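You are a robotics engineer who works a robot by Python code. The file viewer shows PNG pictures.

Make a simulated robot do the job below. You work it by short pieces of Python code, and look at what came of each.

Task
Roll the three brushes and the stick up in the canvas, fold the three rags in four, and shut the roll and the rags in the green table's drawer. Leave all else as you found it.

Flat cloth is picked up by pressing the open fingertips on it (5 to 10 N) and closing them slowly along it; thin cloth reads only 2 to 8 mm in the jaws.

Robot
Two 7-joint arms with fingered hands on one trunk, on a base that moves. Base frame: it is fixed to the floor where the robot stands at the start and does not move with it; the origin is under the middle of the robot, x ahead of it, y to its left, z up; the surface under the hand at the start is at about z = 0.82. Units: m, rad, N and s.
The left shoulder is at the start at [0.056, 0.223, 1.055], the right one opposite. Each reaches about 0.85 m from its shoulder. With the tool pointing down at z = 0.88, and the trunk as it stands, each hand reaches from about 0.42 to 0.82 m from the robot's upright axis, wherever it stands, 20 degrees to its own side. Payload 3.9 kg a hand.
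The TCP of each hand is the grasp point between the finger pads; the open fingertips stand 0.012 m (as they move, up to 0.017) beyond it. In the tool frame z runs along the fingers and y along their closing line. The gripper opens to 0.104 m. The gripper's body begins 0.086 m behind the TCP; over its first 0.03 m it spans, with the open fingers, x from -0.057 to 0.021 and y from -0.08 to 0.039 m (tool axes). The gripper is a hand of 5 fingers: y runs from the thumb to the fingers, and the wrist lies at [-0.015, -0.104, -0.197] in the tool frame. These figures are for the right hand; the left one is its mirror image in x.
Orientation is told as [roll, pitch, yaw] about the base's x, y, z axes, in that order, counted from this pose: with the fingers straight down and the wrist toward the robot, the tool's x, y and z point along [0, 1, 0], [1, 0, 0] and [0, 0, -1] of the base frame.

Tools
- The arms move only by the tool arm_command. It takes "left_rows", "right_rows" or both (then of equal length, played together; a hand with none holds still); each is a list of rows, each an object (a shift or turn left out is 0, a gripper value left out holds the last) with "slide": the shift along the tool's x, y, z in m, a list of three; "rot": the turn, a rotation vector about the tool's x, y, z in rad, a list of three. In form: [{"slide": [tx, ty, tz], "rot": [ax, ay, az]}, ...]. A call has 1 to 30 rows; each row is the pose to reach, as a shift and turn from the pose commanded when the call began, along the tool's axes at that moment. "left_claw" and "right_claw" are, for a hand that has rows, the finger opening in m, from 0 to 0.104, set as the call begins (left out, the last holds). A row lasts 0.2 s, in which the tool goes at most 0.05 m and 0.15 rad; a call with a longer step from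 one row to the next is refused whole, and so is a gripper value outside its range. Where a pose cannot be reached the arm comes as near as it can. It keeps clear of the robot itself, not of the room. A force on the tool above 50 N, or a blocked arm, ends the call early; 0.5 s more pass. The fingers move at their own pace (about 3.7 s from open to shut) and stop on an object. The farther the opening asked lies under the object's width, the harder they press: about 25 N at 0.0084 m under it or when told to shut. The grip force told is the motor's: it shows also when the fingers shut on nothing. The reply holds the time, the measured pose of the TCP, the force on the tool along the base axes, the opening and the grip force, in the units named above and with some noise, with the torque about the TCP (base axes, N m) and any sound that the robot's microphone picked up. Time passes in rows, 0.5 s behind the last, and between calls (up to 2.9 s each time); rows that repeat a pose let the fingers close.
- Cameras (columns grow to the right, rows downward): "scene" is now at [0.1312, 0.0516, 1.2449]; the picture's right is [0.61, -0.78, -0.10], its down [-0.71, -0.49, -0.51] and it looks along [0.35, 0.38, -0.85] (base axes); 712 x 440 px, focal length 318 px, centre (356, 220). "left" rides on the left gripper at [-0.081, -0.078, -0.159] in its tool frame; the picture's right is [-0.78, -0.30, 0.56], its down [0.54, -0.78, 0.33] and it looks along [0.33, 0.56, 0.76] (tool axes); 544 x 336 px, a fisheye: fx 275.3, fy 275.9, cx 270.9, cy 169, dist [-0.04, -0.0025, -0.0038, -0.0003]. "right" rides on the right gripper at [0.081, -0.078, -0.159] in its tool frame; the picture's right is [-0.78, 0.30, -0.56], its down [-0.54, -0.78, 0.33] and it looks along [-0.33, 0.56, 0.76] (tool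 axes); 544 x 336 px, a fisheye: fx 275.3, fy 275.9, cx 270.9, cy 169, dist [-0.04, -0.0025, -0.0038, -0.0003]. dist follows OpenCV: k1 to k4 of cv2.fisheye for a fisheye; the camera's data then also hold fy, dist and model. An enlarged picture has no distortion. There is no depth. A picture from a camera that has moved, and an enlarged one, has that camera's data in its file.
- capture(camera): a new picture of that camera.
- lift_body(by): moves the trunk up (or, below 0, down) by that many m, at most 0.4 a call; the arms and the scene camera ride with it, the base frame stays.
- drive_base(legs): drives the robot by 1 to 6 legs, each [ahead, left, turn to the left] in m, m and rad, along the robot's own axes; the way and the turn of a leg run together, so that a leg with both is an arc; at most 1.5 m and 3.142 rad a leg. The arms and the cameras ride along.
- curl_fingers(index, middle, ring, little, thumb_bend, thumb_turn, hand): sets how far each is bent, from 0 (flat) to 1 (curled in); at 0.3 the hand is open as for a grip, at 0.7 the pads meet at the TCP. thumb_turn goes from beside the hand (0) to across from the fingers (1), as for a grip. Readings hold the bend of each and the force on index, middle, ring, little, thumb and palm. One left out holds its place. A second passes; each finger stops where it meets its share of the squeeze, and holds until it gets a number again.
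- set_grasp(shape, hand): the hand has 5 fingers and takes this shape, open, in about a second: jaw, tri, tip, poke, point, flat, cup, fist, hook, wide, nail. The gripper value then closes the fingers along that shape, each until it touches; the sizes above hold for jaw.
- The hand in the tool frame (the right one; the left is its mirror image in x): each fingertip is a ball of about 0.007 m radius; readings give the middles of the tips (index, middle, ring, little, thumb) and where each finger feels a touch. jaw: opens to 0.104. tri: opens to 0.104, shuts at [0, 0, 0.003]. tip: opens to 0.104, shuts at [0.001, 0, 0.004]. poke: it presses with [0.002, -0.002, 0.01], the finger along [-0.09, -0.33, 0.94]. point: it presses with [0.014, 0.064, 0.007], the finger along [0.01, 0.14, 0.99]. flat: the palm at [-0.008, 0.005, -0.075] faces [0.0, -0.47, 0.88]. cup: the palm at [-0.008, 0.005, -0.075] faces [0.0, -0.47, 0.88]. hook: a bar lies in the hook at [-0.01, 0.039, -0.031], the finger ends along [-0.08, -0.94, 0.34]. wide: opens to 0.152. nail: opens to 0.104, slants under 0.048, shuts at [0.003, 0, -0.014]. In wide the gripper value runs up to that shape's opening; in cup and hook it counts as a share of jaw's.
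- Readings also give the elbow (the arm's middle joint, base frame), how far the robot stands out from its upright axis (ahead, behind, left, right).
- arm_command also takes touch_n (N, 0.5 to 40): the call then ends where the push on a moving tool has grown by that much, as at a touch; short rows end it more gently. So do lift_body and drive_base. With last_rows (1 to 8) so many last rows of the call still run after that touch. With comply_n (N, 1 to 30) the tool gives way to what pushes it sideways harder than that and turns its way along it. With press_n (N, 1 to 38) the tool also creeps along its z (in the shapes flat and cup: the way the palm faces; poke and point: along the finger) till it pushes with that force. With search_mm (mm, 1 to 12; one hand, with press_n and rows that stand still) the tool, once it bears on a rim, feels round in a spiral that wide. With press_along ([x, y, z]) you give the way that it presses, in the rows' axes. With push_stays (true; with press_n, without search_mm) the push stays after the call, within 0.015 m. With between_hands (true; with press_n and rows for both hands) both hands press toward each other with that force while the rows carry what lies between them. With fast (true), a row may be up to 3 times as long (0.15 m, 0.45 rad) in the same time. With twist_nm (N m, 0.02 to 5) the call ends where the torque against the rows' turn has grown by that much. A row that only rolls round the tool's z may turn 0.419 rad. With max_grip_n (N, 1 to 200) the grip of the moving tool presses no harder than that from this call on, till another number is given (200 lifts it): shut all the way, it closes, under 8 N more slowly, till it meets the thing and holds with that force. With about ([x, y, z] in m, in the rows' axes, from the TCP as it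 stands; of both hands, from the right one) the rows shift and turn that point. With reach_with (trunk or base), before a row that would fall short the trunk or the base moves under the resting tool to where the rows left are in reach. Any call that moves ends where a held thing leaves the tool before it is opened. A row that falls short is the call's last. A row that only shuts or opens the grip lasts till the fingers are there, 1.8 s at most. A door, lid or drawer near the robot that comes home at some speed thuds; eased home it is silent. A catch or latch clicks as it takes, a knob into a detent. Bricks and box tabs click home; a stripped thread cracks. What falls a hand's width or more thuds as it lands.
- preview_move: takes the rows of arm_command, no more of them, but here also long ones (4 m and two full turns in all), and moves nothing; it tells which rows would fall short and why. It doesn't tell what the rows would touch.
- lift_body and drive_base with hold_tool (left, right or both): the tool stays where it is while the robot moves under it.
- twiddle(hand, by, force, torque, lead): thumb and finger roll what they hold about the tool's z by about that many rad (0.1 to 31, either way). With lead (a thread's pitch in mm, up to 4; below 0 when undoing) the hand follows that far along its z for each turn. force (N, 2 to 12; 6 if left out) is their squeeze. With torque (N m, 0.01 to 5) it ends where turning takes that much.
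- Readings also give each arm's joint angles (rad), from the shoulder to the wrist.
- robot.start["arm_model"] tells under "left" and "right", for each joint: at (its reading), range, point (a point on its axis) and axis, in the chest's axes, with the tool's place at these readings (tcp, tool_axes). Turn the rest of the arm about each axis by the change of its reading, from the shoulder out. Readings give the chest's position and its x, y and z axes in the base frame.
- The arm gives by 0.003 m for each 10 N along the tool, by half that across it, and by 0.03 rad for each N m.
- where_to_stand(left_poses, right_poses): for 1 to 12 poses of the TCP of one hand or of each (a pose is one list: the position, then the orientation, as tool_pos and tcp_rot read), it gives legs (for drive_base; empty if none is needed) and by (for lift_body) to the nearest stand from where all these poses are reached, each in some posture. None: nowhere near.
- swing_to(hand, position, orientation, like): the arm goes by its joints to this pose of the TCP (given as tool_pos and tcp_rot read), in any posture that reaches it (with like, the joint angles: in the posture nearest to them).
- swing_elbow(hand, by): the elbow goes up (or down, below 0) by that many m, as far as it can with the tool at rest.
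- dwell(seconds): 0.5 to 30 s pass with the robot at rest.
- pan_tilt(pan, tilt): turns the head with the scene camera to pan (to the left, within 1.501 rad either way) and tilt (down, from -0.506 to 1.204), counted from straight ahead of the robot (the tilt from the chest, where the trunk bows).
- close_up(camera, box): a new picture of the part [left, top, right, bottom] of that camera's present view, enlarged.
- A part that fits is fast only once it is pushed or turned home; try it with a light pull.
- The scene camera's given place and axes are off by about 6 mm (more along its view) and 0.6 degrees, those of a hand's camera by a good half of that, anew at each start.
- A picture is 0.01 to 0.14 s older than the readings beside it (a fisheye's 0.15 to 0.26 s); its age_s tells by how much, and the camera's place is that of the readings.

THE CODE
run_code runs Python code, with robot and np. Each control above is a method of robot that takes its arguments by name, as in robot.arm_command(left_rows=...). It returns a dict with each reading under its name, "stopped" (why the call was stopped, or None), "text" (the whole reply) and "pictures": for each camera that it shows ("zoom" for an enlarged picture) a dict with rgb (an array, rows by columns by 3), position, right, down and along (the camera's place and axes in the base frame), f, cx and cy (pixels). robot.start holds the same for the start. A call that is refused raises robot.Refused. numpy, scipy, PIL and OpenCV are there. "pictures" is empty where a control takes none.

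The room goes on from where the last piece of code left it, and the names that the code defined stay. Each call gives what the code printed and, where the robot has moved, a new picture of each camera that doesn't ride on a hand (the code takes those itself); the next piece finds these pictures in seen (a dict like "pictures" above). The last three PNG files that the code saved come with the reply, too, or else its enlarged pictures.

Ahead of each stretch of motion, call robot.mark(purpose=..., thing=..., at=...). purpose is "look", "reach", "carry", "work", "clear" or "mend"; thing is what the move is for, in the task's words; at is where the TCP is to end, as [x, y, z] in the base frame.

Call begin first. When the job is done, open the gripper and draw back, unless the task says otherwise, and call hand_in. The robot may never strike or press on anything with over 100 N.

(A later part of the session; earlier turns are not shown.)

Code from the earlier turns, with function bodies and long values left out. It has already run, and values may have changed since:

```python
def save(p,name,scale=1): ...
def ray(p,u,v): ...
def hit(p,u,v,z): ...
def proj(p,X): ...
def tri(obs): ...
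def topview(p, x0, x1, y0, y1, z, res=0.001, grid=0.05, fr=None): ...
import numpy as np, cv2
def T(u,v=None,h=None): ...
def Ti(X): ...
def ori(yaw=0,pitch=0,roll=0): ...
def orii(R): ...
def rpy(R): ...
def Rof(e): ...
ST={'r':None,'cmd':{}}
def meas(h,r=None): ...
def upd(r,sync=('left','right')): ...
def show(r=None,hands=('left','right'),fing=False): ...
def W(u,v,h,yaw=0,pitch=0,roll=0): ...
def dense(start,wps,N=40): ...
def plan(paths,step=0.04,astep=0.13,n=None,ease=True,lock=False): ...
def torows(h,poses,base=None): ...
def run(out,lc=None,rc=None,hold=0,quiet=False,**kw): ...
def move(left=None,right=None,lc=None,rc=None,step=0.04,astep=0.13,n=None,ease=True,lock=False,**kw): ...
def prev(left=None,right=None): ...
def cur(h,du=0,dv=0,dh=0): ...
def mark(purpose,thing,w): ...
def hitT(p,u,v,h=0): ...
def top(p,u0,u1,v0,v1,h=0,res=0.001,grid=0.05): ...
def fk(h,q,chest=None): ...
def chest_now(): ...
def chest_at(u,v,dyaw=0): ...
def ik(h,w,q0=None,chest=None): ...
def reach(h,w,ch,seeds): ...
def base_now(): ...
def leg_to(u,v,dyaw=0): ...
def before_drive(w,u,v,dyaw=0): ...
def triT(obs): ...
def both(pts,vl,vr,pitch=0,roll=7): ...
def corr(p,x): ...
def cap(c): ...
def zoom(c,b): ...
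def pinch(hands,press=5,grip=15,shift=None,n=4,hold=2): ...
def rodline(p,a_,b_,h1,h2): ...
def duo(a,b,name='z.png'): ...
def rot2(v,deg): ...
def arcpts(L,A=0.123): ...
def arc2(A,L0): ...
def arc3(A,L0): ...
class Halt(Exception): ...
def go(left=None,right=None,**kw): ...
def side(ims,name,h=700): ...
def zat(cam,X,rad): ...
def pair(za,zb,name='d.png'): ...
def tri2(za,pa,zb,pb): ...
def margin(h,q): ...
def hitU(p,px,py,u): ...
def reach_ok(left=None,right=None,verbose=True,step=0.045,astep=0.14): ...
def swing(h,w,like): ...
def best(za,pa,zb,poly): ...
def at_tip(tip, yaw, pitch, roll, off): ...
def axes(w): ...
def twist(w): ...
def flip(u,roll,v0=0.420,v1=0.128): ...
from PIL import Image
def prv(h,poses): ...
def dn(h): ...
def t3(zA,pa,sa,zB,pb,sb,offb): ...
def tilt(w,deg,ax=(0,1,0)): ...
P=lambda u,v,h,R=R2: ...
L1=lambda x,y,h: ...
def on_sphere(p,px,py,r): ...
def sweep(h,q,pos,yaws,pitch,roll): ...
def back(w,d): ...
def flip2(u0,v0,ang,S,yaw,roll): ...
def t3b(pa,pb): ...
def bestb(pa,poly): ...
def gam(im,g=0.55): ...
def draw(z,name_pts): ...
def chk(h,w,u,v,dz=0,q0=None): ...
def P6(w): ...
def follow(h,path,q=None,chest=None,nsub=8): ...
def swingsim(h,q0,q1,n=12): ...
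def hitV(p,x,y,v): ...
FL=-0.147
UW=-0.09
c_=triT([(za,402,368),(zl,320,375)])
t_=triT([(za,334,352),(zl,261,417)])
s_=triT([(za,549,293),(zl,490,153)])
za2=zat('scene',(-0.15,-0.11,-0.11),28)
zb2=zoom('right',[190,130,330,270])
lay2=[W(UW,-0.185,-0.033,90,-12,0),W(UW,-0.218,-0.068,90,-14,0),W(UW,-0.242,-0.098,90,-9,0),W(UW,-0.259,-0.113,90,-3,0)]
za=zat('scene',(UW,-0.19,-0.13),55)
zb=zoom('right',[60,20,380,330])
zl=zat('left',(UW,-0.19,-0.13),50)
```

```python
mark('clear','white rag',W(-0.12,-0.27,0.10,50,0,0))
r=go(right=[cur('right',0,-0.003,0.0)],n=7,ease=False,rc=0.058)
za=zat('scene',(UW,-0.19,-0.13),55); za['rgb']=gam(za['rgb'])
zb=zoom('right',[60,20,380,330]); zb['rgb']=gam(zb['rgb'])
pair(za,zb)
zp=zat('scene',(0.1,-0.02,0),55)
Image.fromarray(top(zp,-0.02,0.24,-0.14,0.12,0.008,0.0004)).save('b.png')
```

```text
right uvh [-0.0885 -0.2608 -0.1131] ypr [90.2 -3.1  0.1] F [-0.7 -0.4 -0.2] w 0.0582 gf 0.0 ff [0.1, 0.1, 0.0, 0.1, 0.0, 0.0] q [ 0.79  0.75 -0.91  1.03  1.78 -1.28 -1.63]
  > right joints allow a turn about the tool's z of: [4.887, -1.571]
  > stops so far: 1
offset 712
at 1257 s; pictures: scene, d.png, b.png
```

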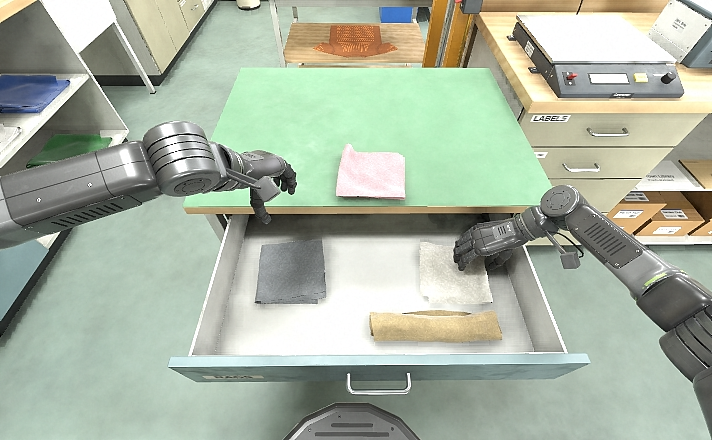

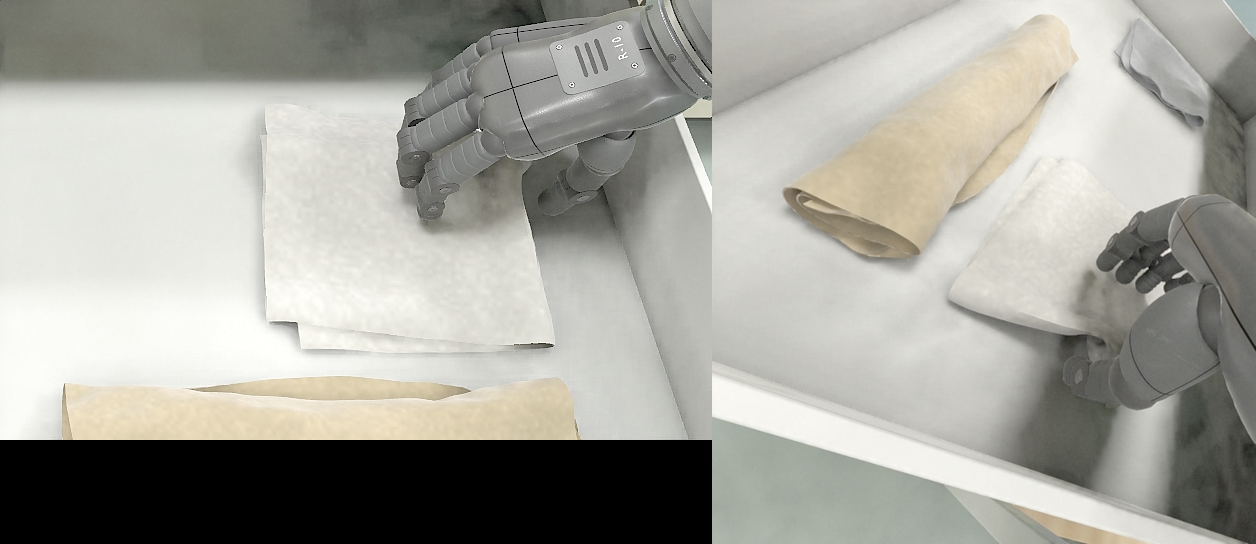

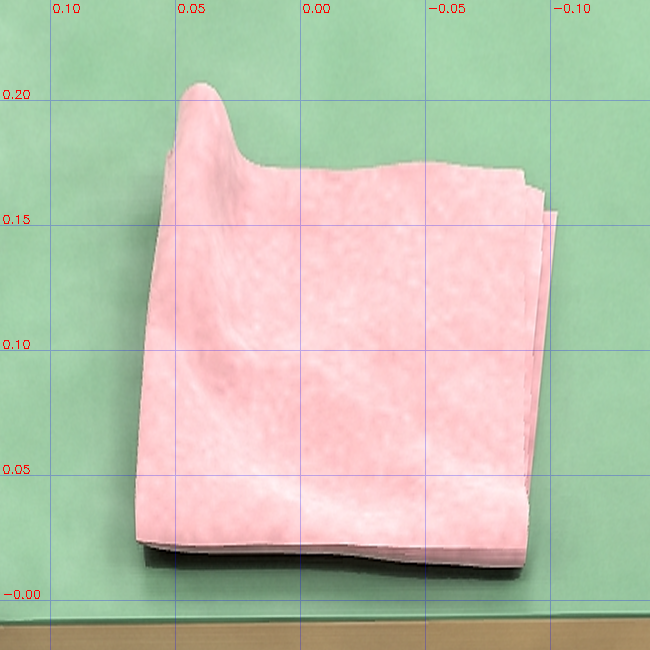

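```python
A=W(0.082,-0.02,0.019,-2,0,0)
pL=[W(-0.02,0.10,0.085,-15,-2,0),W(0.06,0.0,0.065,-4,0,0),W(0.081,-0.02,0.04,-2,0,0),A]
pR=[W(UW,-0.262,-0.07,90,-3,0),W(UW-0.005,-0.265,0.0,85,-5,0),W(-0.10,-0.28,0.07,55,-12,0),W(-0.11,-0.29,0.085,30,-20,0)]
mark('reach','pink rag',A)
r=go(left=pL,right=pR,lc=0.04)
r=move(left=[cur('left')],n=6,ease=False,press_n=4,press_along=dn('left'))
show(fing=False)
za=zat('scene',(UW,-0.19,-0.13),55); za['rgb']=gam(za['rgb'])
zb=zat('right',(UW,-0.2,-0.14),90); zb['rgb']=gam(zb['rgb'])
pair(za,zb)
zp=zat('scene',(0.08,-0.02,0),55); save(zp,'b.png',1)
```

```text
left uvh [ 0.0812 -0.019   0.0186] ypr [-2.2  0.   0.2] F [-0.8  0.7  0.3] w 0.0395 gf 0.0 ff [0.0, 0.0, 0.0, 0.1, 0.0, 0.0] q [ 1.31 -0.03 -1.43  0.87  0.7  -1.09  1.02]
right uvh [-0.1108 -0.2906  0.0852] ypr [ 30.3 -20.2   0. ] F [-0.3 -1.2 -0.8] w 0.0582 gf 0.1 ff [0.1, 0.0, 0.0, 0.1, 0.0, 0.0] q [ 0.5   1.48 -0.77  2.03  1.36 -0.33 -0.  ]
  > left joints allow a turn about the tool's z of: [1.047, -0.524]
  > right joints allow a turn about the tool's z of: [0.0, 0.0]
  > stops so far: 1
left uvh [ 0.0814 -0.0202  0.0143] ypr [-2.1 -0.2  0.2] F [-1.   1.5  4.2] w 0.0395 gf 0.1 ff [0.0, 0.1, 0.0, 0.0, 0.1, 0.1] q [ 1.3  -0.04 -1.43  0.85  0.7  -1.08  1.02]
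  > left joints allow a turn about the tool's z of: [1.047, -0.524]
  > stops so far: 1
left uvh [ 0.0814 -0.0202  0.0143] ypr [-2.1 -0.2  0.2] F [-1.   1.5  4.2] w 0.0395 gf 0.1 ff [0.0, 0.1, 0.0, 0.0, 0.1, 0.1] q [ 1.3  -0.04 -1.43  0.85  0.7  -1.08  1.02]
right uvh [-0.1118 -0.2905  0.0847] ypr [ 30.3 -20.1   0. ] F [-0.2 -1.1 -0.7] w 0.0582 gf 0.1 ff [0.0, 0.0, 0.0, 0.0, 0.0, 0.1] q [ 0.5   1.48 -0.77  2.03  1.35 -0.33  0.  ]
  > left joints allow a turn about the tool's z of: [1.047, -0.524]
  > stops so far: 1
offset 712
at 1262 s; pictures: scene, d.png, b.png
```

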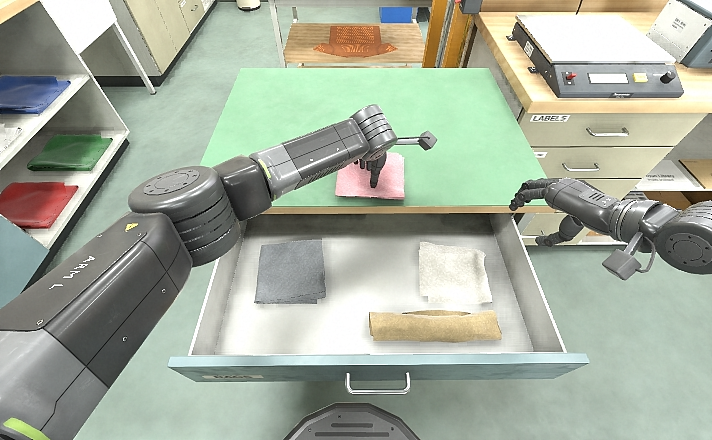

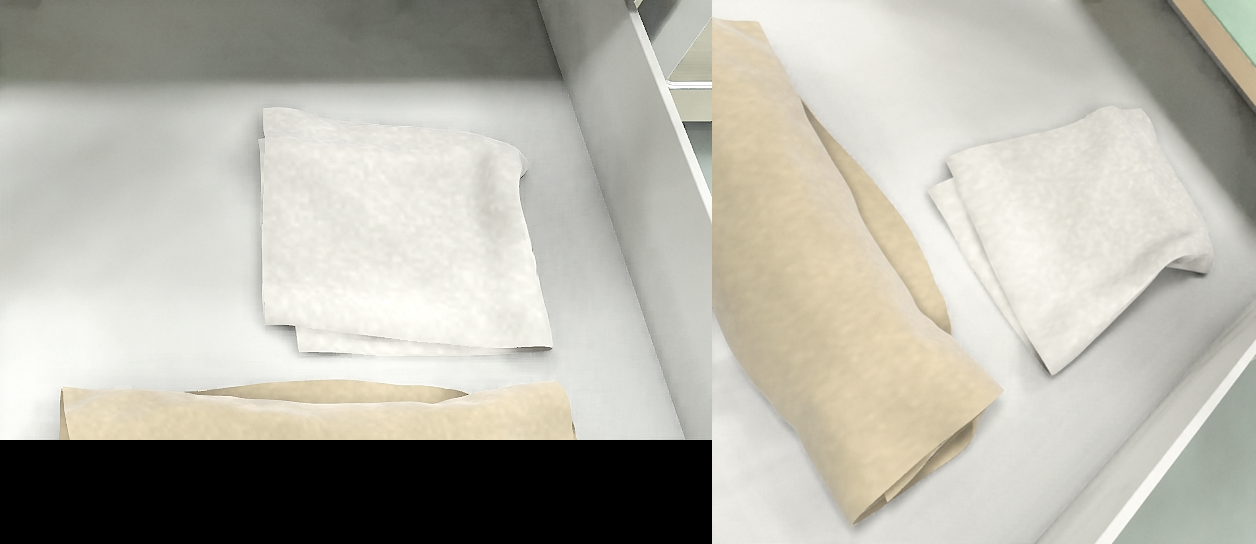

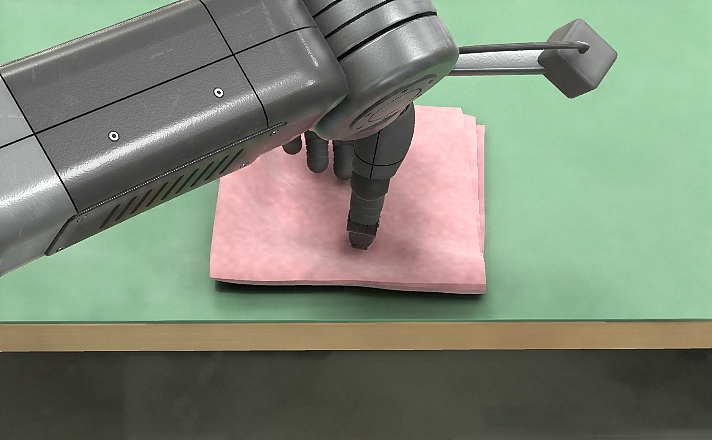

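```python
za=zat('scene',(-0.05,-0.205,-0.14),26)
zb=zat('right',(-0.04,-0.21,-0.14),48)
def stretch(a,lo=2,hi=99.5):
    a=a.astype(float); l,h=np.percentile(a,lo),np.percentile(a,hi); return (np.clip((a-l)/(h-l),0,1)*255).astype(np.uint8)
za['rgb']=stretch(za['rgb']); zb['rgb']=stretch(zb['rgb'])
pair(za,zb)
zc=zat('right',(-0.09,-0.21,-0.14),75); zc['rgb']=stretch(zc['rgb'])
Image.fromarray(top(zc,-0.2,0.04,-0.32,-0.10,-0.142,0.0003)).save('b.png')
```

```text
offset 712
at 1262 s; pictures: d.png, b.png
```

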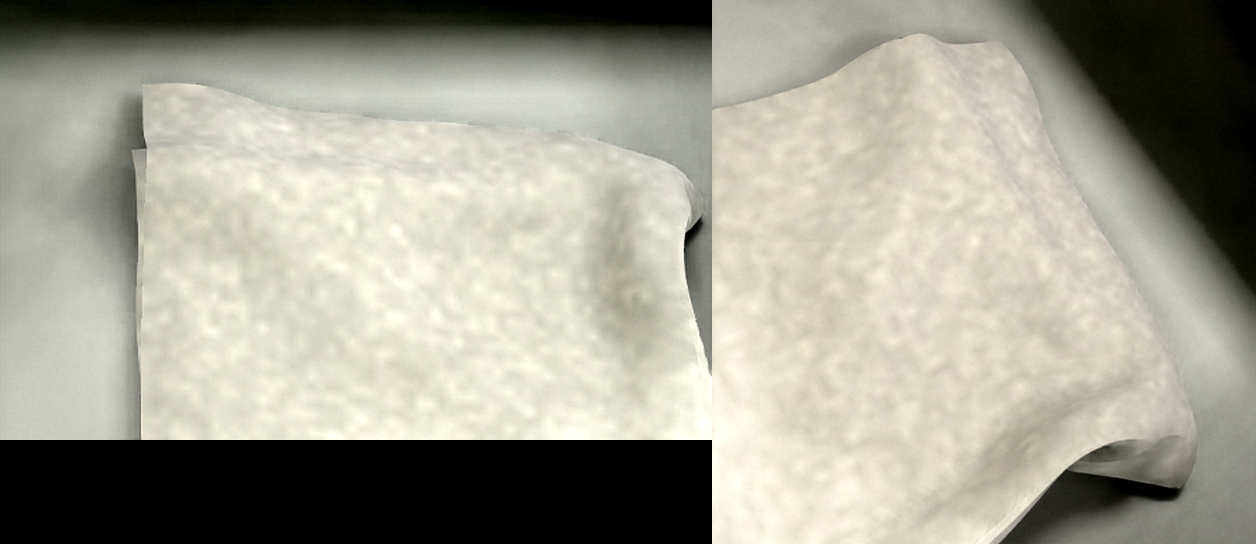

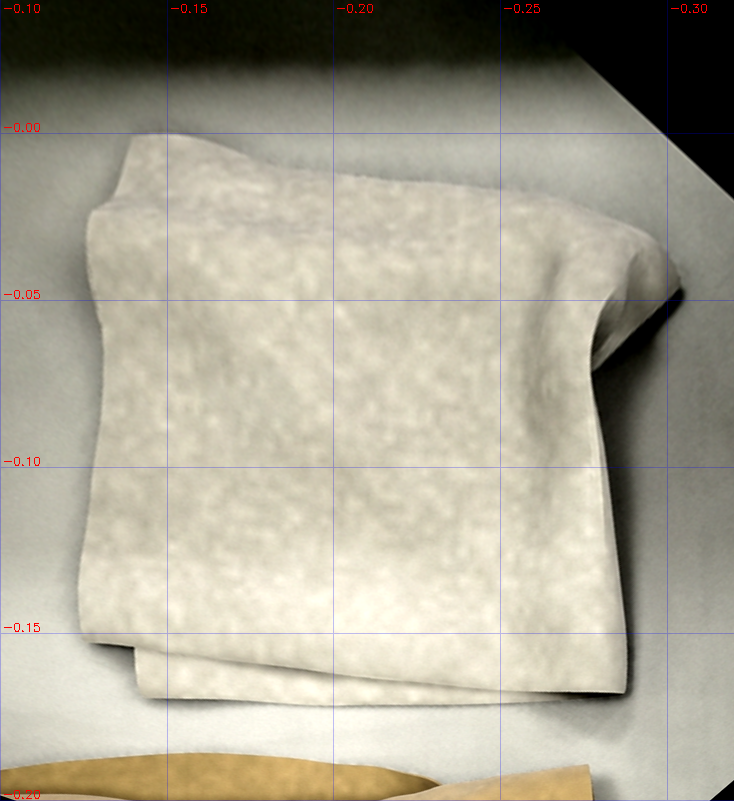

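```python
hc=Ti(ST['cmd']['left'][0])[2]
B=W(0.039,-0.02,hc,0,0,0)
mark('carry','pink rag',B)
r=move(left=[B],n=6,press_n=4,press_along=dn('left'))
zb=zoom('left',[170,60,430,336])
za=zat('scene',(0.04,-0.02,0.0),55); pair(za,zb,'a.png')
A=W(-0.128,-0.205,FL+0.021,75,0,0)
pR=[W(-0.12,-0.25,0.04,55,-10,0),W(-0.128,-0.21,-0.06,72,-2,0),A]
mark('mend','white rag',A)
r=go(right=pR,rc=0.05)
r=move(right=[cur('right')],n=7,ease=False,press_n=4,press_along=dn('right'))
show(hands=('right',),fing=True)
za=zat('scene',(UW,-0.19,-0.13),50); za['rgb']=stretch(za['rgb'])
zb=zoom('right',[100,20,380,300]); zb['rgb']=stretch(zb['rgb'])
pair(za,zb)
```

```text
left uvh [ 0.04   -0.0204  0.0144] ypr [-0.2 -0.1  0.1] F [0.5 1.  5.3] w 0.0387 gf 0.1 ff [0.0, 0.1, 0.0, 0.1, 0.1, 0.0] q [ 1.27  0.05 -1.44  1.12  0.62 -1.22  1.18]
  > left joints allow a turn about the tool's z of: [1.571, -0.873]
  > stops so far: 1
offset 712
right uvh [-0.1269 -0.2054 -0.1261] ypr [74.7  0.1  0.1] F [-0.3 -0.5 -0.3] w 0.0497 gf 0.0 ff [0.0, 0.0, 0.0, 0.0, 0.0, 0.0] q [ 0.64  0.86 -0.97  1.46  1.59 -0.92 -1.09]
  > right joints allow a turn about the tool's z of: [3.316, -2.443]
  > stops so far: 1
right uvh [-0.127  -0.2055 -0.1336] ypr [74.7 -0.1  0. ] F [-0.7 -0.6  4.1] w 0.0497 gf 0.0 ff [0.1, 0.0, 0.0, 0.0, 0.0, 0.0] q [ 0.63  0.85 -0.97  1.43  1.6  -0.91 -1.11]
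  > right joints allow a turn about the tool's z of: [3.491, -2.269]
  > stops so far: 1
right uvh [-0.127  -0.2055 -0.1336] ypr [74.7 -0.1  0. ] F [-0.7 -0.6  4.1] w 0.0497 gf 0.0 ff [0.1, 0.0, 0.0, 0.0, 0.0, 0.0] q [ 0.63  0.85 -0.97  1.43  1.6  -0.91 -1.11]
  tips [[-0.1235, -0.1728, -0.1376], [-0.1075, -0.1777, -0.1375], [-0.0921, -0.1817, -0.1352], [-0.077, -0.1844, -0.1213], [-0.1367, -0.2371, -0.1364]] bend [0.51, 0.51, 0.5, 0.51, 0.51, 1.0]
  > right joints allow a turn about the tool's z of: [3.491, -2.269]
  > stops so far: 1
offset 712
at 1268 s; pictures: scene, a.png, d.png
```

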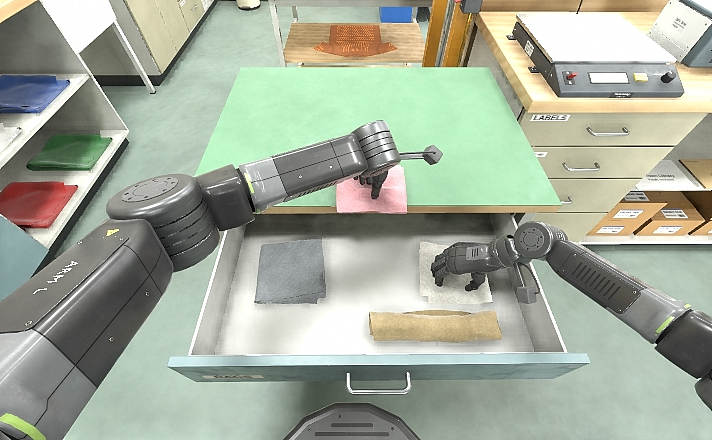

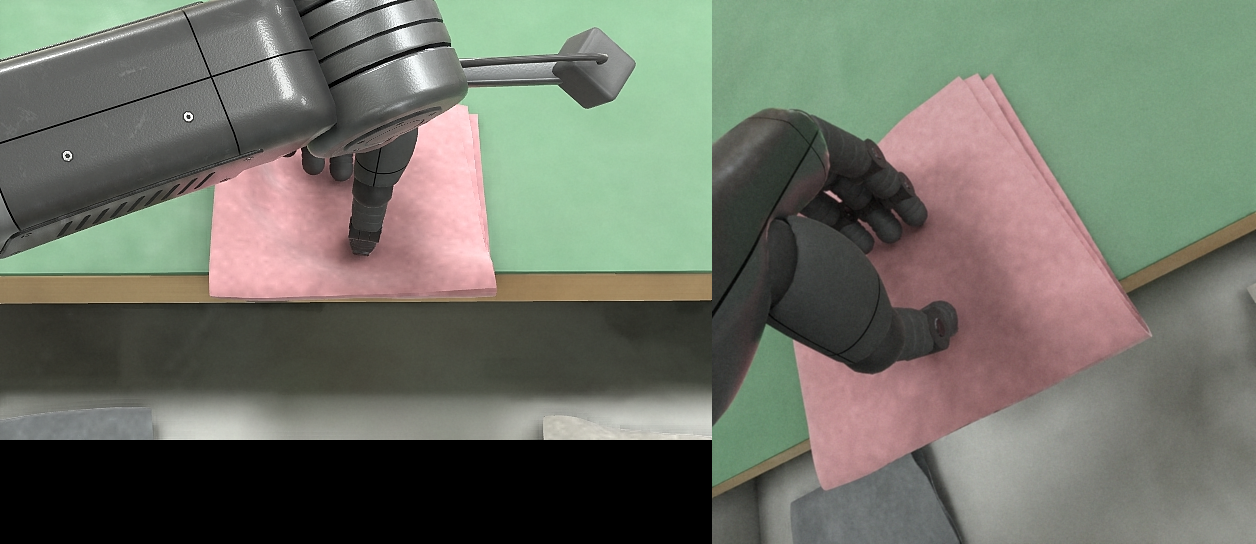

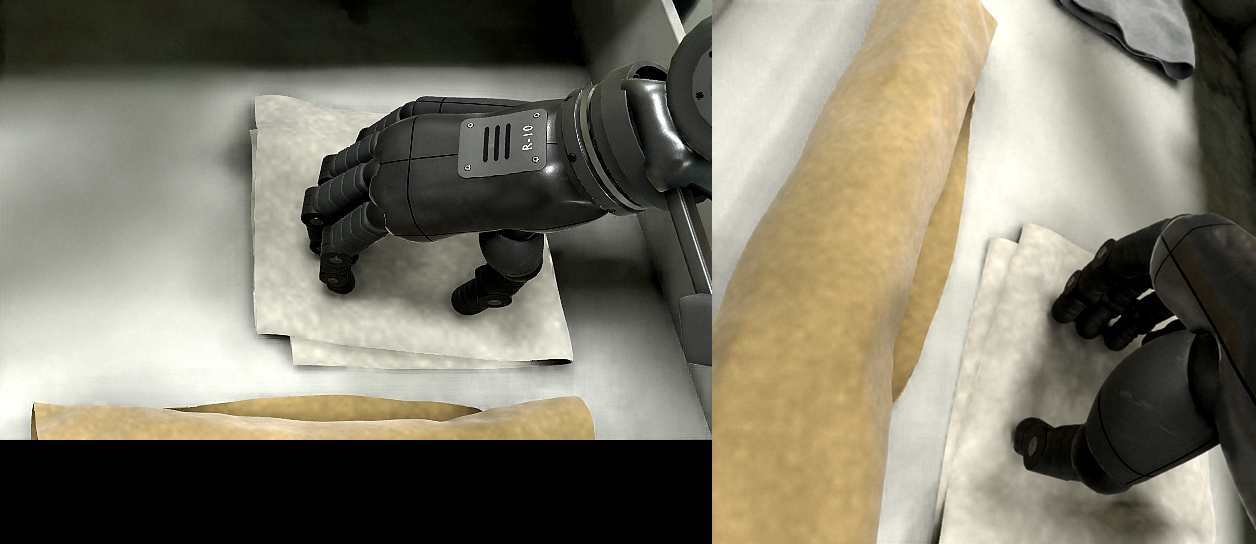

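```python
hc=Ti(ST['cmd']['right'][0])[2]
def tack(cu,cv,th):
    a=np.radians(th); return W(cu-0.039*np.cos(a),cv-0.039*np.sin(a),hc,75+th,0,0)
pth=[tack(-0.075,-0.178,-17),tack(-0.068,-0.145,-31),tack(-0.068,-0.028,-32)]
print(reach_ok(right=pth))
mark('mend','white rag',pth[-1])
r=move(right=pth,n=22,press_n=4,press_along=dn('right'))
show(hands=('right',),fing=True)
za=zat('scene',(-0.07,-0.03,-0.13),58); za['rgb']=stretch(za['rgb'])
zb=zoom('right',[100,20,380,300]); zb['rgb']=stretch(zb['rgb'])
pair(za,zb)
```

```text
True
right uvh [-0.102  -0.0067 -0.1335] ypr [43.   0.2 -0.2] F [-0.2 -1.7  4.2] w 0.0499 gf 0.0 ff [0.0, 0.1, 0.0, 0.1, 0.0, 0.0] q [ 0.58  0.42 -1.    1.56  0.58 -0.91  0.14]
  > right joints allow a turn about the tool's z of: [1.571, -1.571]
  > stops so far: 1
right uvh [-0.102  -0.0067 -0.1335] ypr [43.   0.2 -0.2] F [-0.2 -1.7  4.2] w 0.0499 gf 0.0 ff [0.0, 0.1, 0.0, 0.1, 0.0, 0.0] q [ 0.58  0.42 -1.    1.56  0.58 -0.91  0.14]
  tips [[-0.0819, 0.0192, -0.1378], [-0.0709, 0.0067, -0.1376], [-0.0598, -0.0047, -0.1352], [-0.0483, -0.0149, -0.1213], [-0.1269, -0.0286, -0.1361]] bend [0.51, 0.51, 0.5, 0.51, 0.52, 1.0]
  > right joints allow a turn about the tool's z of: [1.571, -1.571]
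  > stops so far: 1
offset 712
at 1273 s; pictures: scene, d.png
```

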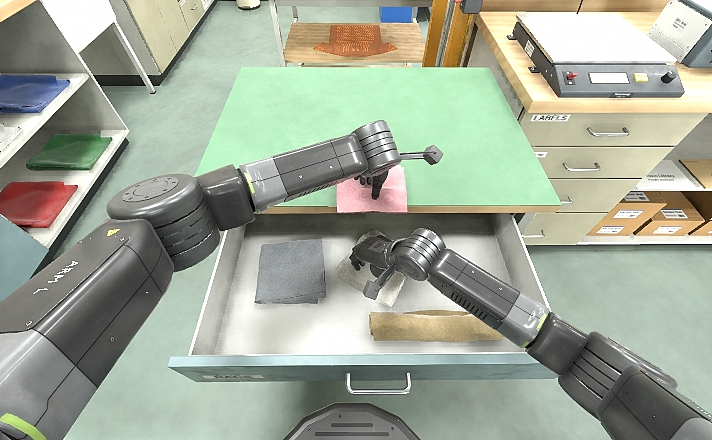

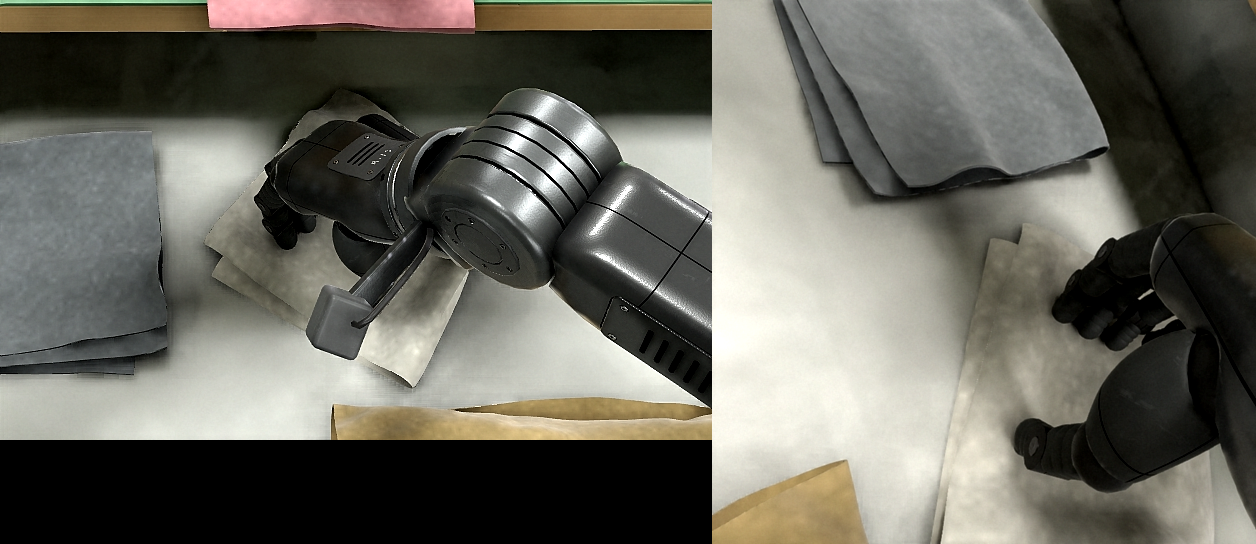

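```python
za=zat('scene',(-0.0,0.0,-0.14),24); za['rgb']=stretch(za['rgb'])
pl=cap('left'); 
zb=zoom('left',[330,150,544,336]); zb['rgb']=stretch(zb['rgb'])
pair(za,zb)
Image.fromarray(gam(pl['rgb'])).resize((1088,672)).save('c.png')
```

```text
offset 712
at 1273 s; pictures: d.png, c.png
```

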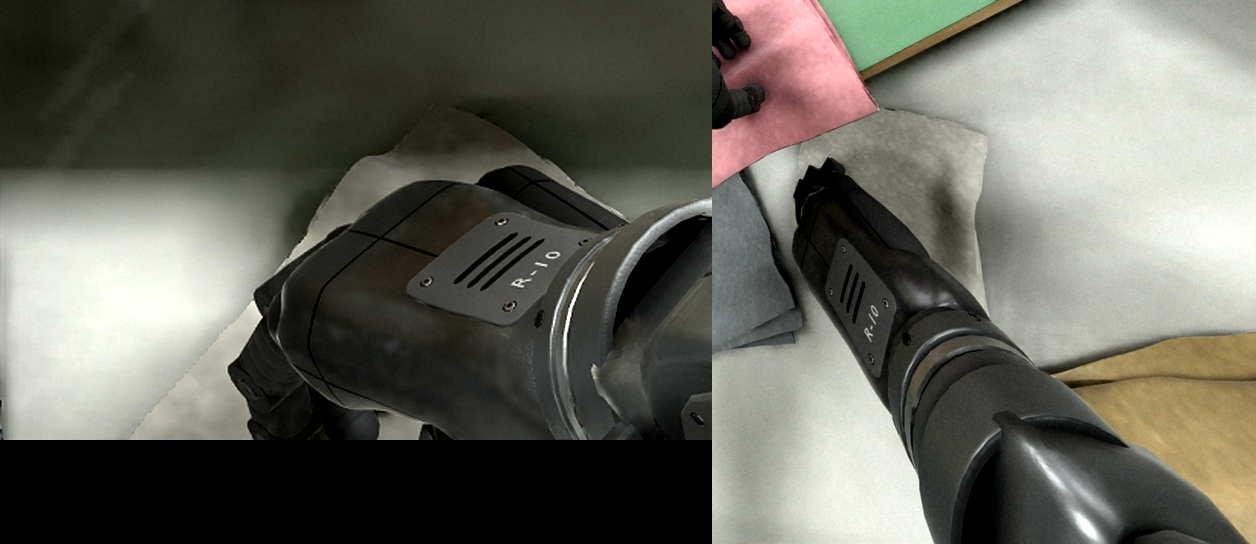

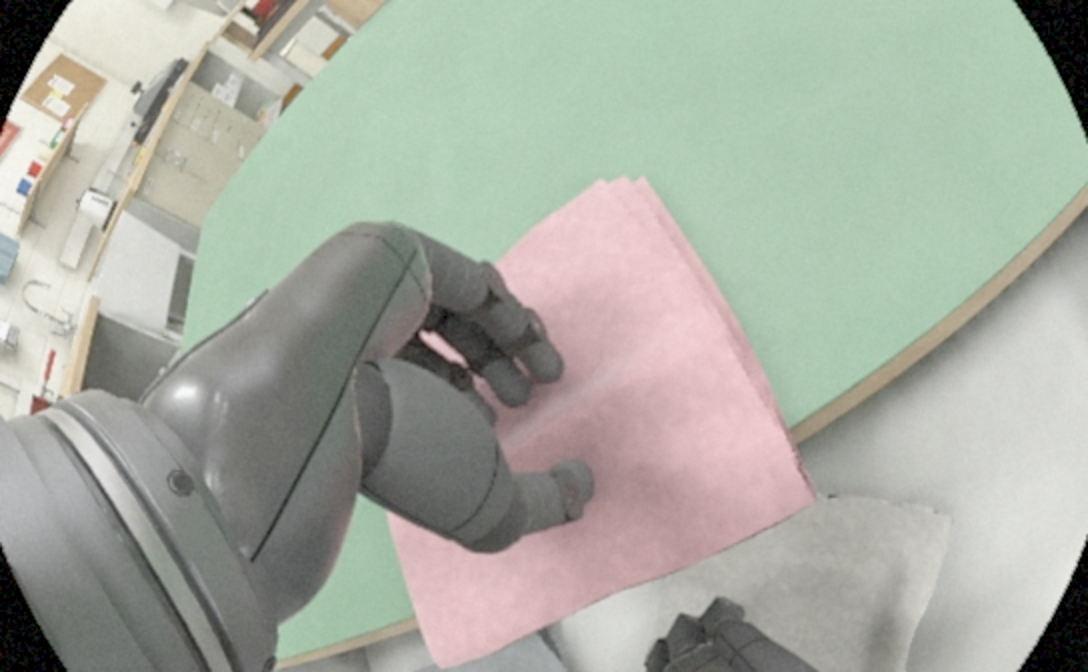

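```python
hc=Ti(ST['cmd']['right'][0])[2]
pth=[tack(-0.074,-0.03,-10),tack(-0.074,-0.045,12),tack(-0.071,-0.08,30),tack(-0.071,-0.205,30)]
print(reach_ok(right=pth))
mark('mend','white rag',pth[-1])
r=move(right=pth,n=26,press_n=4,press_along=dn('right'))
show(hands=('right',),fing=True)
za=zat('scene',(-0.07,-0.19,-0.13),55); za['rgb']=stretch(za['rgb'])
zb=zat('left',(-0.06,-0.18,-0.14),70); zb['rgb']=stretch(zb['rgb'])
pair(za,zb)
```

```text
True
right uvh [-0.1035 -0.2242 -0.1339] ypr [105.   -0.2  -0.4] F [-0.5  0.7  5.2] w 0.0504 gf 0.1 ff [0.0, 0.0, 0.0, 0.0, 0.0, 0.0] q [ 0.81  0.66 -0.98  1.04  1.69 -1.35 -1.75]
  > right joints allow a turn about the tool's z of: [5.061, -1.571]
  > stops so far: 1
right uvh [-0.1035 -0.2242 -0.1339] ypr [105.   -0.2  -0.4] F [-0.5  0.7  5.2] w 0.0504 gf 0.1 ff [0.0, 0.0, 0.0, 0.0, 0.0, 0.0] q [ 0.81  0.66 -0.98  1.04  1.69 -1.35 -1.75]
  tips [[-0.1169, -0.1942, -0.1379], [-0.1007, -0.1904, -0.1377], [-0.0854, -0.186, -0.1353], [-0.0711, -0.1808, -0.1213], [-0.0959, -0.2564, -0.1367]] bend [0.51, 0.51, 0.5, 0.51, 0.5, 1.0]
  > right joints allow a turn about the tool's z of: [5.061, -1.571]
  > stops so far: 1
offset 712
at 1279 s; pictures: scene, d.png
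```

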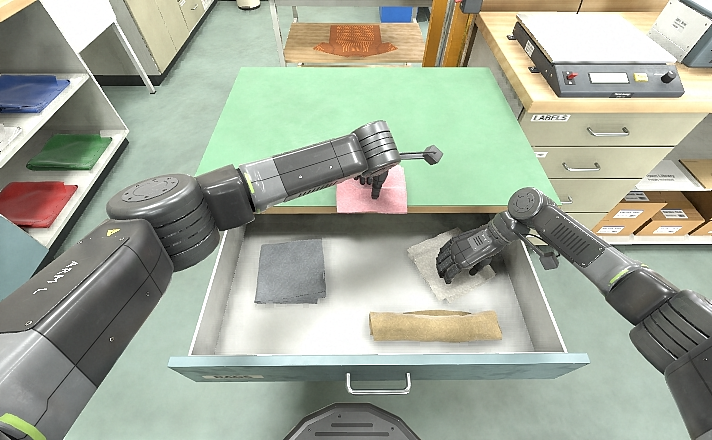

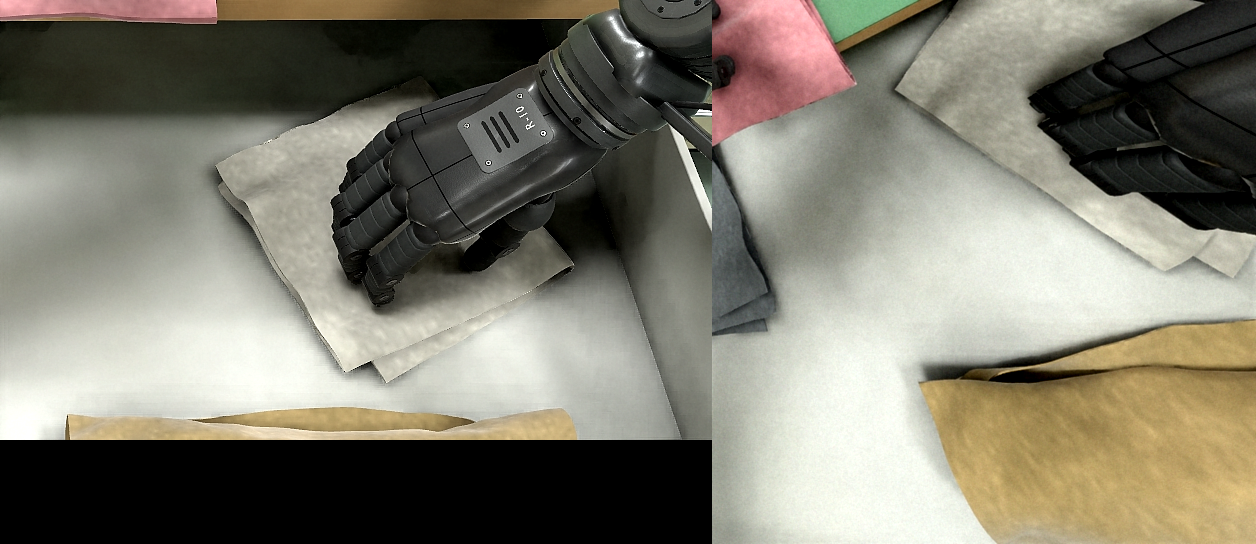

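```python
X=hitT(za,222,175,-0.143); print(X)
za2=zat('scene',tuple(X),12); za2['rgb']=stretch(za2['rgb'])
zb2=zat('left',tuple(X),24); zb2['rgb']=stretch(zb2['rgb'])
pair(za2,zb2)
```

```text
[-0.0301 -0.1149 -0.143 ]
offset 712
at 1279 s; pictures: d.png
```

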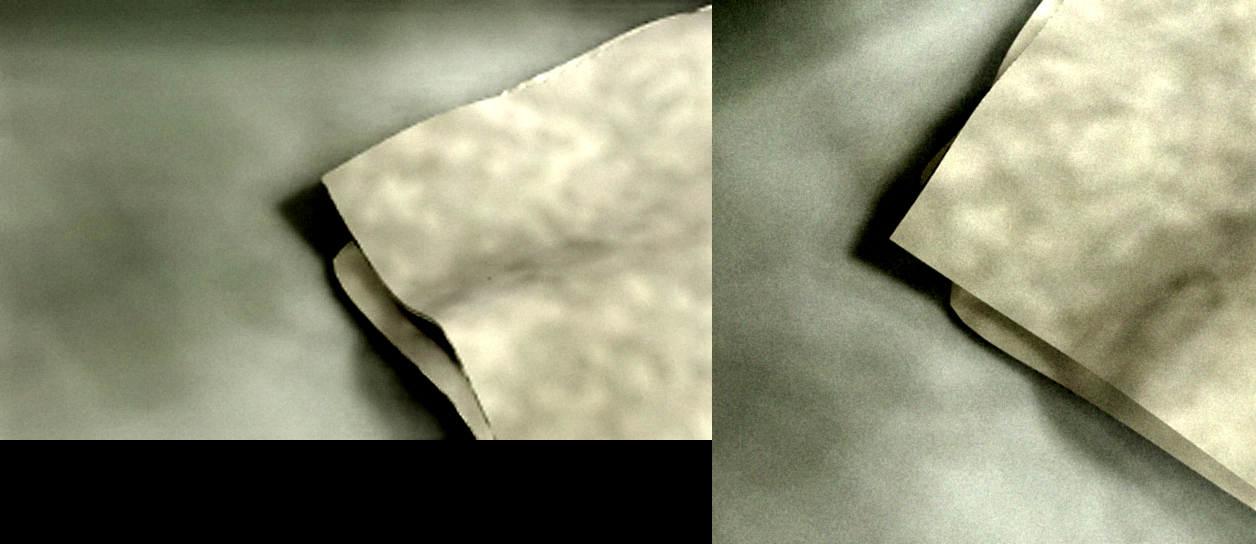

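```python
def edge3(pa,ptsa,pb,ptsb):
    ptsb=np.array(ptsb,float); B=[]
    for i in range(len(ptsb)-1):
        for t in np.linspace(0,1,25,endpoint=False): B.append(ptsb[i]+t*(ptsb[i+1]-ptsb[i]))
    out=[]
    for a in ptsa:
        c=[triT([(pa,*a),(pb,*b)]) for b in B]; k=min(range(len(c)),key=lambda i:c[i][1][0]); 
        # finer pick
        out.append(c[k]); print(a,np.round(B[k]),np.round(c[k][0],4),c[k][1][0])
    return out
print('top'); edge3(za2,[(323,179),(360,248),(405,305),(440,322),(470,385),(495,438)],zb2,[(177,238),(300,322),(400,388),(544,490)]);
print('2nd'); edge3(za2,[(334,258),(370,325),(430,385),(475,435)],zb2,[(238,302),(300,358),(400,412),(544,510)]);
```

```text
top
(323, 179) [197. 251.] [-0.0285 -0.11   -0.1347] 0.0
(360, 248) [280. 309.] [-0.0391 -0.115  -0.138 ] 0.0001
(405, 305) [384. 377.] [-0.0512 -0.1204 -0.1352] 0.0
(440, 322) [463. 433.] [-0.0595 -0.1235 -0.1265] 0.0
(470, 385) [538. 486.] [-0.0678 -0.1274 -0.131 ] 0.0003
(495, 438) [538. 486.] [-0.0695 -0.1308 -0.1434] 0.0026
2nd
(334, 258) [255. 318.] [-0.039  -0.1115 -0.1411] 0.0
(370, 325) [344. 382.] [-0.0503 -0.1161 -0.1426] 0.0
(430, 385) [475. 463.] [-0.0638 -0.1232 -0.1378] 0.0
(475, 435) [538. 506.] [-0.071  -0.128  -0.1401] 0.0016
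at 1279 s; pictures: none, as the robot has not moved
```

```python
hc=Ti(ST['cmd']['right'][0])[2]
pth=[tack(-0.076,-0.213,15),tack(-0.088,-0.22,0)]
r=move(right=pth,n=9,press_n=4,press_along=dn('right'))
mark('clear','white rag',W(-0.13,-0.26,0.04,50,-10,0))
r=go(right=[cur('right',0,0,0.03),W(-0.128,-0.235,-0.04,68,-3,0),W(-0.13,-0.27,0.05,45,-12,0)],step=0.03)
show(hands=('right',))
za=zat('scene',(-0.085,-0.21,-0.14),42); za['rgb']=stretch(za['rgb'])
zb=zat('right',(-0.085,-0.22,-0.14),80); zb['rgb']=stretch(zb['rgb'])
pair(za,zb)
zc=zat('left',(-0.06,-0.2,-0.14),70); zc['rgb']=stretch(zc['rgb']); save(zc,'c.png',1.3)
```

```text
right uvh [-0.1265 -0.2208 -0.1334] ypr [75.1 -0.1 -0.1] F [ 0.5 -0.7  4. ] w 0.0494 gf 0.1 ff [0.0, 0.1, 0.0, 0.0, 0.1, 0.0] q [ 0.6   0.85 -0.9   1.41  1.6  -0.96 -1.17]
  > right joints allow a turn about the tool's z of: [4.887, -2.269]
  > stops so far: 1
right uvh [-0.1302 -0.2695  0.0493] ypr [ 45.1 -11.4   0.1] F [-0.7 -0.5 -0.3] w 0.0502 gf 0.2 ff [0.0, 0.0, 0.0, 0.0, 0.1, 0.0] q [ 0.46  1.34 -0.66  1.94  1.64 -0.64 -0.48]
  > right joints allow a turn about the tool's z of: [0.175, -2.967]
  > stops so far: 1
right uvh [-0.1302 -0.2695  0.0493] ypr [ 45.1 -11.4   0.1] F [-0.7 -0.5 -0.3] w 0.0502 gf 0.2 ff [0.0, 0.0, 0.0, 0.0, 0.1, 0.0] q [ 0.46  1.34 -0.66  1.94  1.64 -0.64 -0.48]
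  > right joints allow a turn about the tool's z of: [0.175, -2.967]
  > stops so far: 1
offset 712
at 1283 s; pictures: scene, d.png, c.png
```

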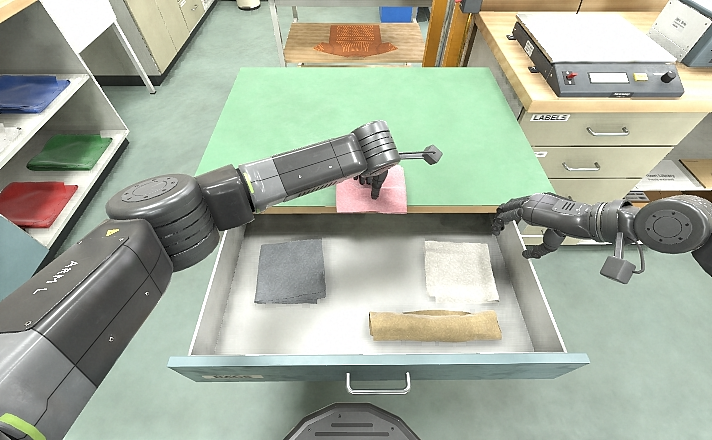

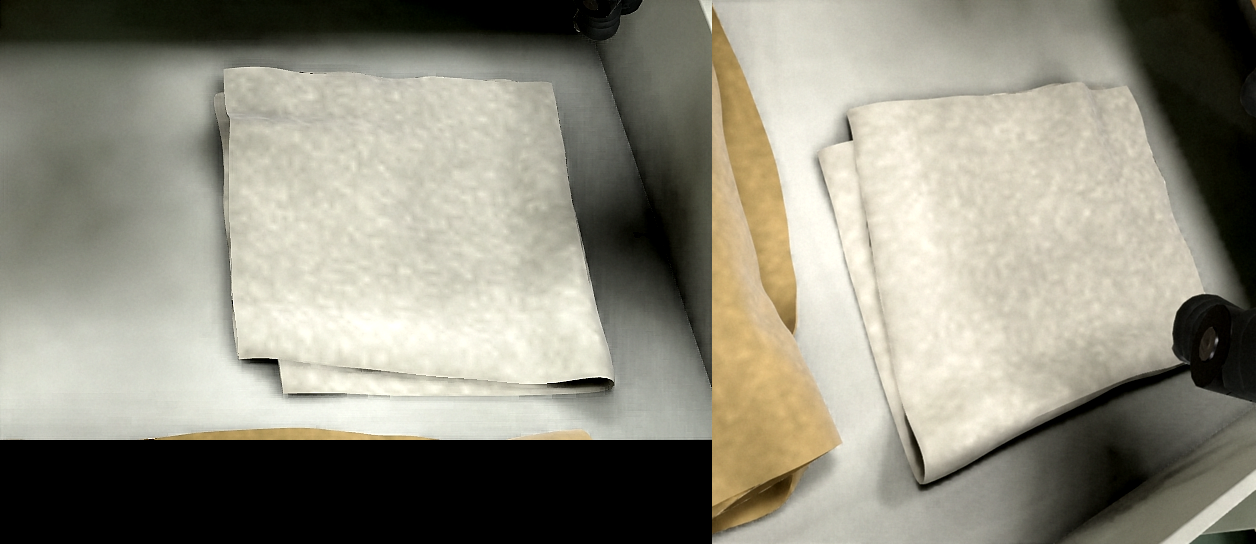

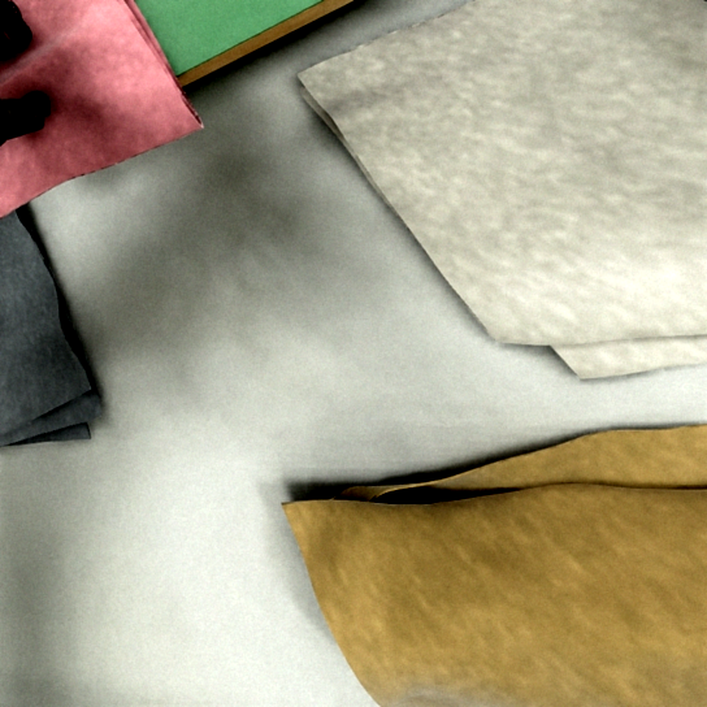

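```python
VP=-0.016; CP=(0,-46,0)
path=[cur('left',-0.002,0,0.020),W(-0.003,VP,0.045,0,-18,0),W(-0.032,VP,0.030,0,-38,0),W(-0.031,VP,0.002,*CP)]
mark('reach','pink rag',W(-0.0085,VP,0.0135,*CP))
print(reach_ok(left=path))
r=go(left=path[:1],n=2)
r=go(left=path[1:],step=0.025,lc=0.047)
show(hands=('left',),fing=True)
za=zat('scene',(0.03,-0.02,0.0),55)
zb=zoom('left',[200,90,400,290]); zb['rgb']=gam(zb['rgb'])
pair(za,zb)
zc=zat('right',(0.0,-0.05,0.0),60); zc['rgb']=gam(zc['rgb']); save(zc,'c.png',1)
```

```text
True
left uvh [ 0.0368 -0.0192  0.0314] ypr [-0.2  0.2  0.2] F [-0.4  0.4  0.2] w 0.0356 gf 0.1 ff [0.0, 0.0, 0.1, 0.0, 0.1, 0.0] q [ 1.29  0.06 -1.42  1.16  0.64 -1.27  1.18]
  > left joints allow a turn about the tool's z of: [1.571, -0.873]
  > stops so far: 1
left uvh [-0.0307 -0.0165  0.0021] ypr [  0.5 -46.1  -0.3] F [-0.3  1.2  0.3] w 0.0445 gf 0.0 ff [0.0, 0.0, 0.2, 0.0, 0.1, 0.0] q [ 1.07  0.14 -1.85  1.55 -0.44 -1.54  1.9 ]
  > left joints allow a turn about the tool's z of: [2.094, -1.571]
  > stops so far: 1
left uvh [-0.0307 -0.0165  0.0021] ypr [  0.5 -46.1  -0.3] F [-0.3  1.2  0.3] w 0.0445 gf 0.0 ff [0.0, 0.0, 0.2, 0.0, 0.1, 0.0] q [ 1.07  0.14 -1.85  1.55 -0.44 -1.54  1.9 ]
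  tips [[-0.0072, -0.0222, 0.0203], [-0.0062, -0.0055, 0.0214], [-0.008, 0.0107, 0.0249], [-0.0171, 0.0253, 0.0343], [-0.0505, -0.0169, -0.0232]] bend [0.52, 0.52, 0.52, 0.52, 0.53, 1.0]
  > left joints allow a turn about the tool's z of: [2.094, -1.571]
  > stops so far: 1
offset 712
at 1286 s; pictures: scene, d.png, c.png
```

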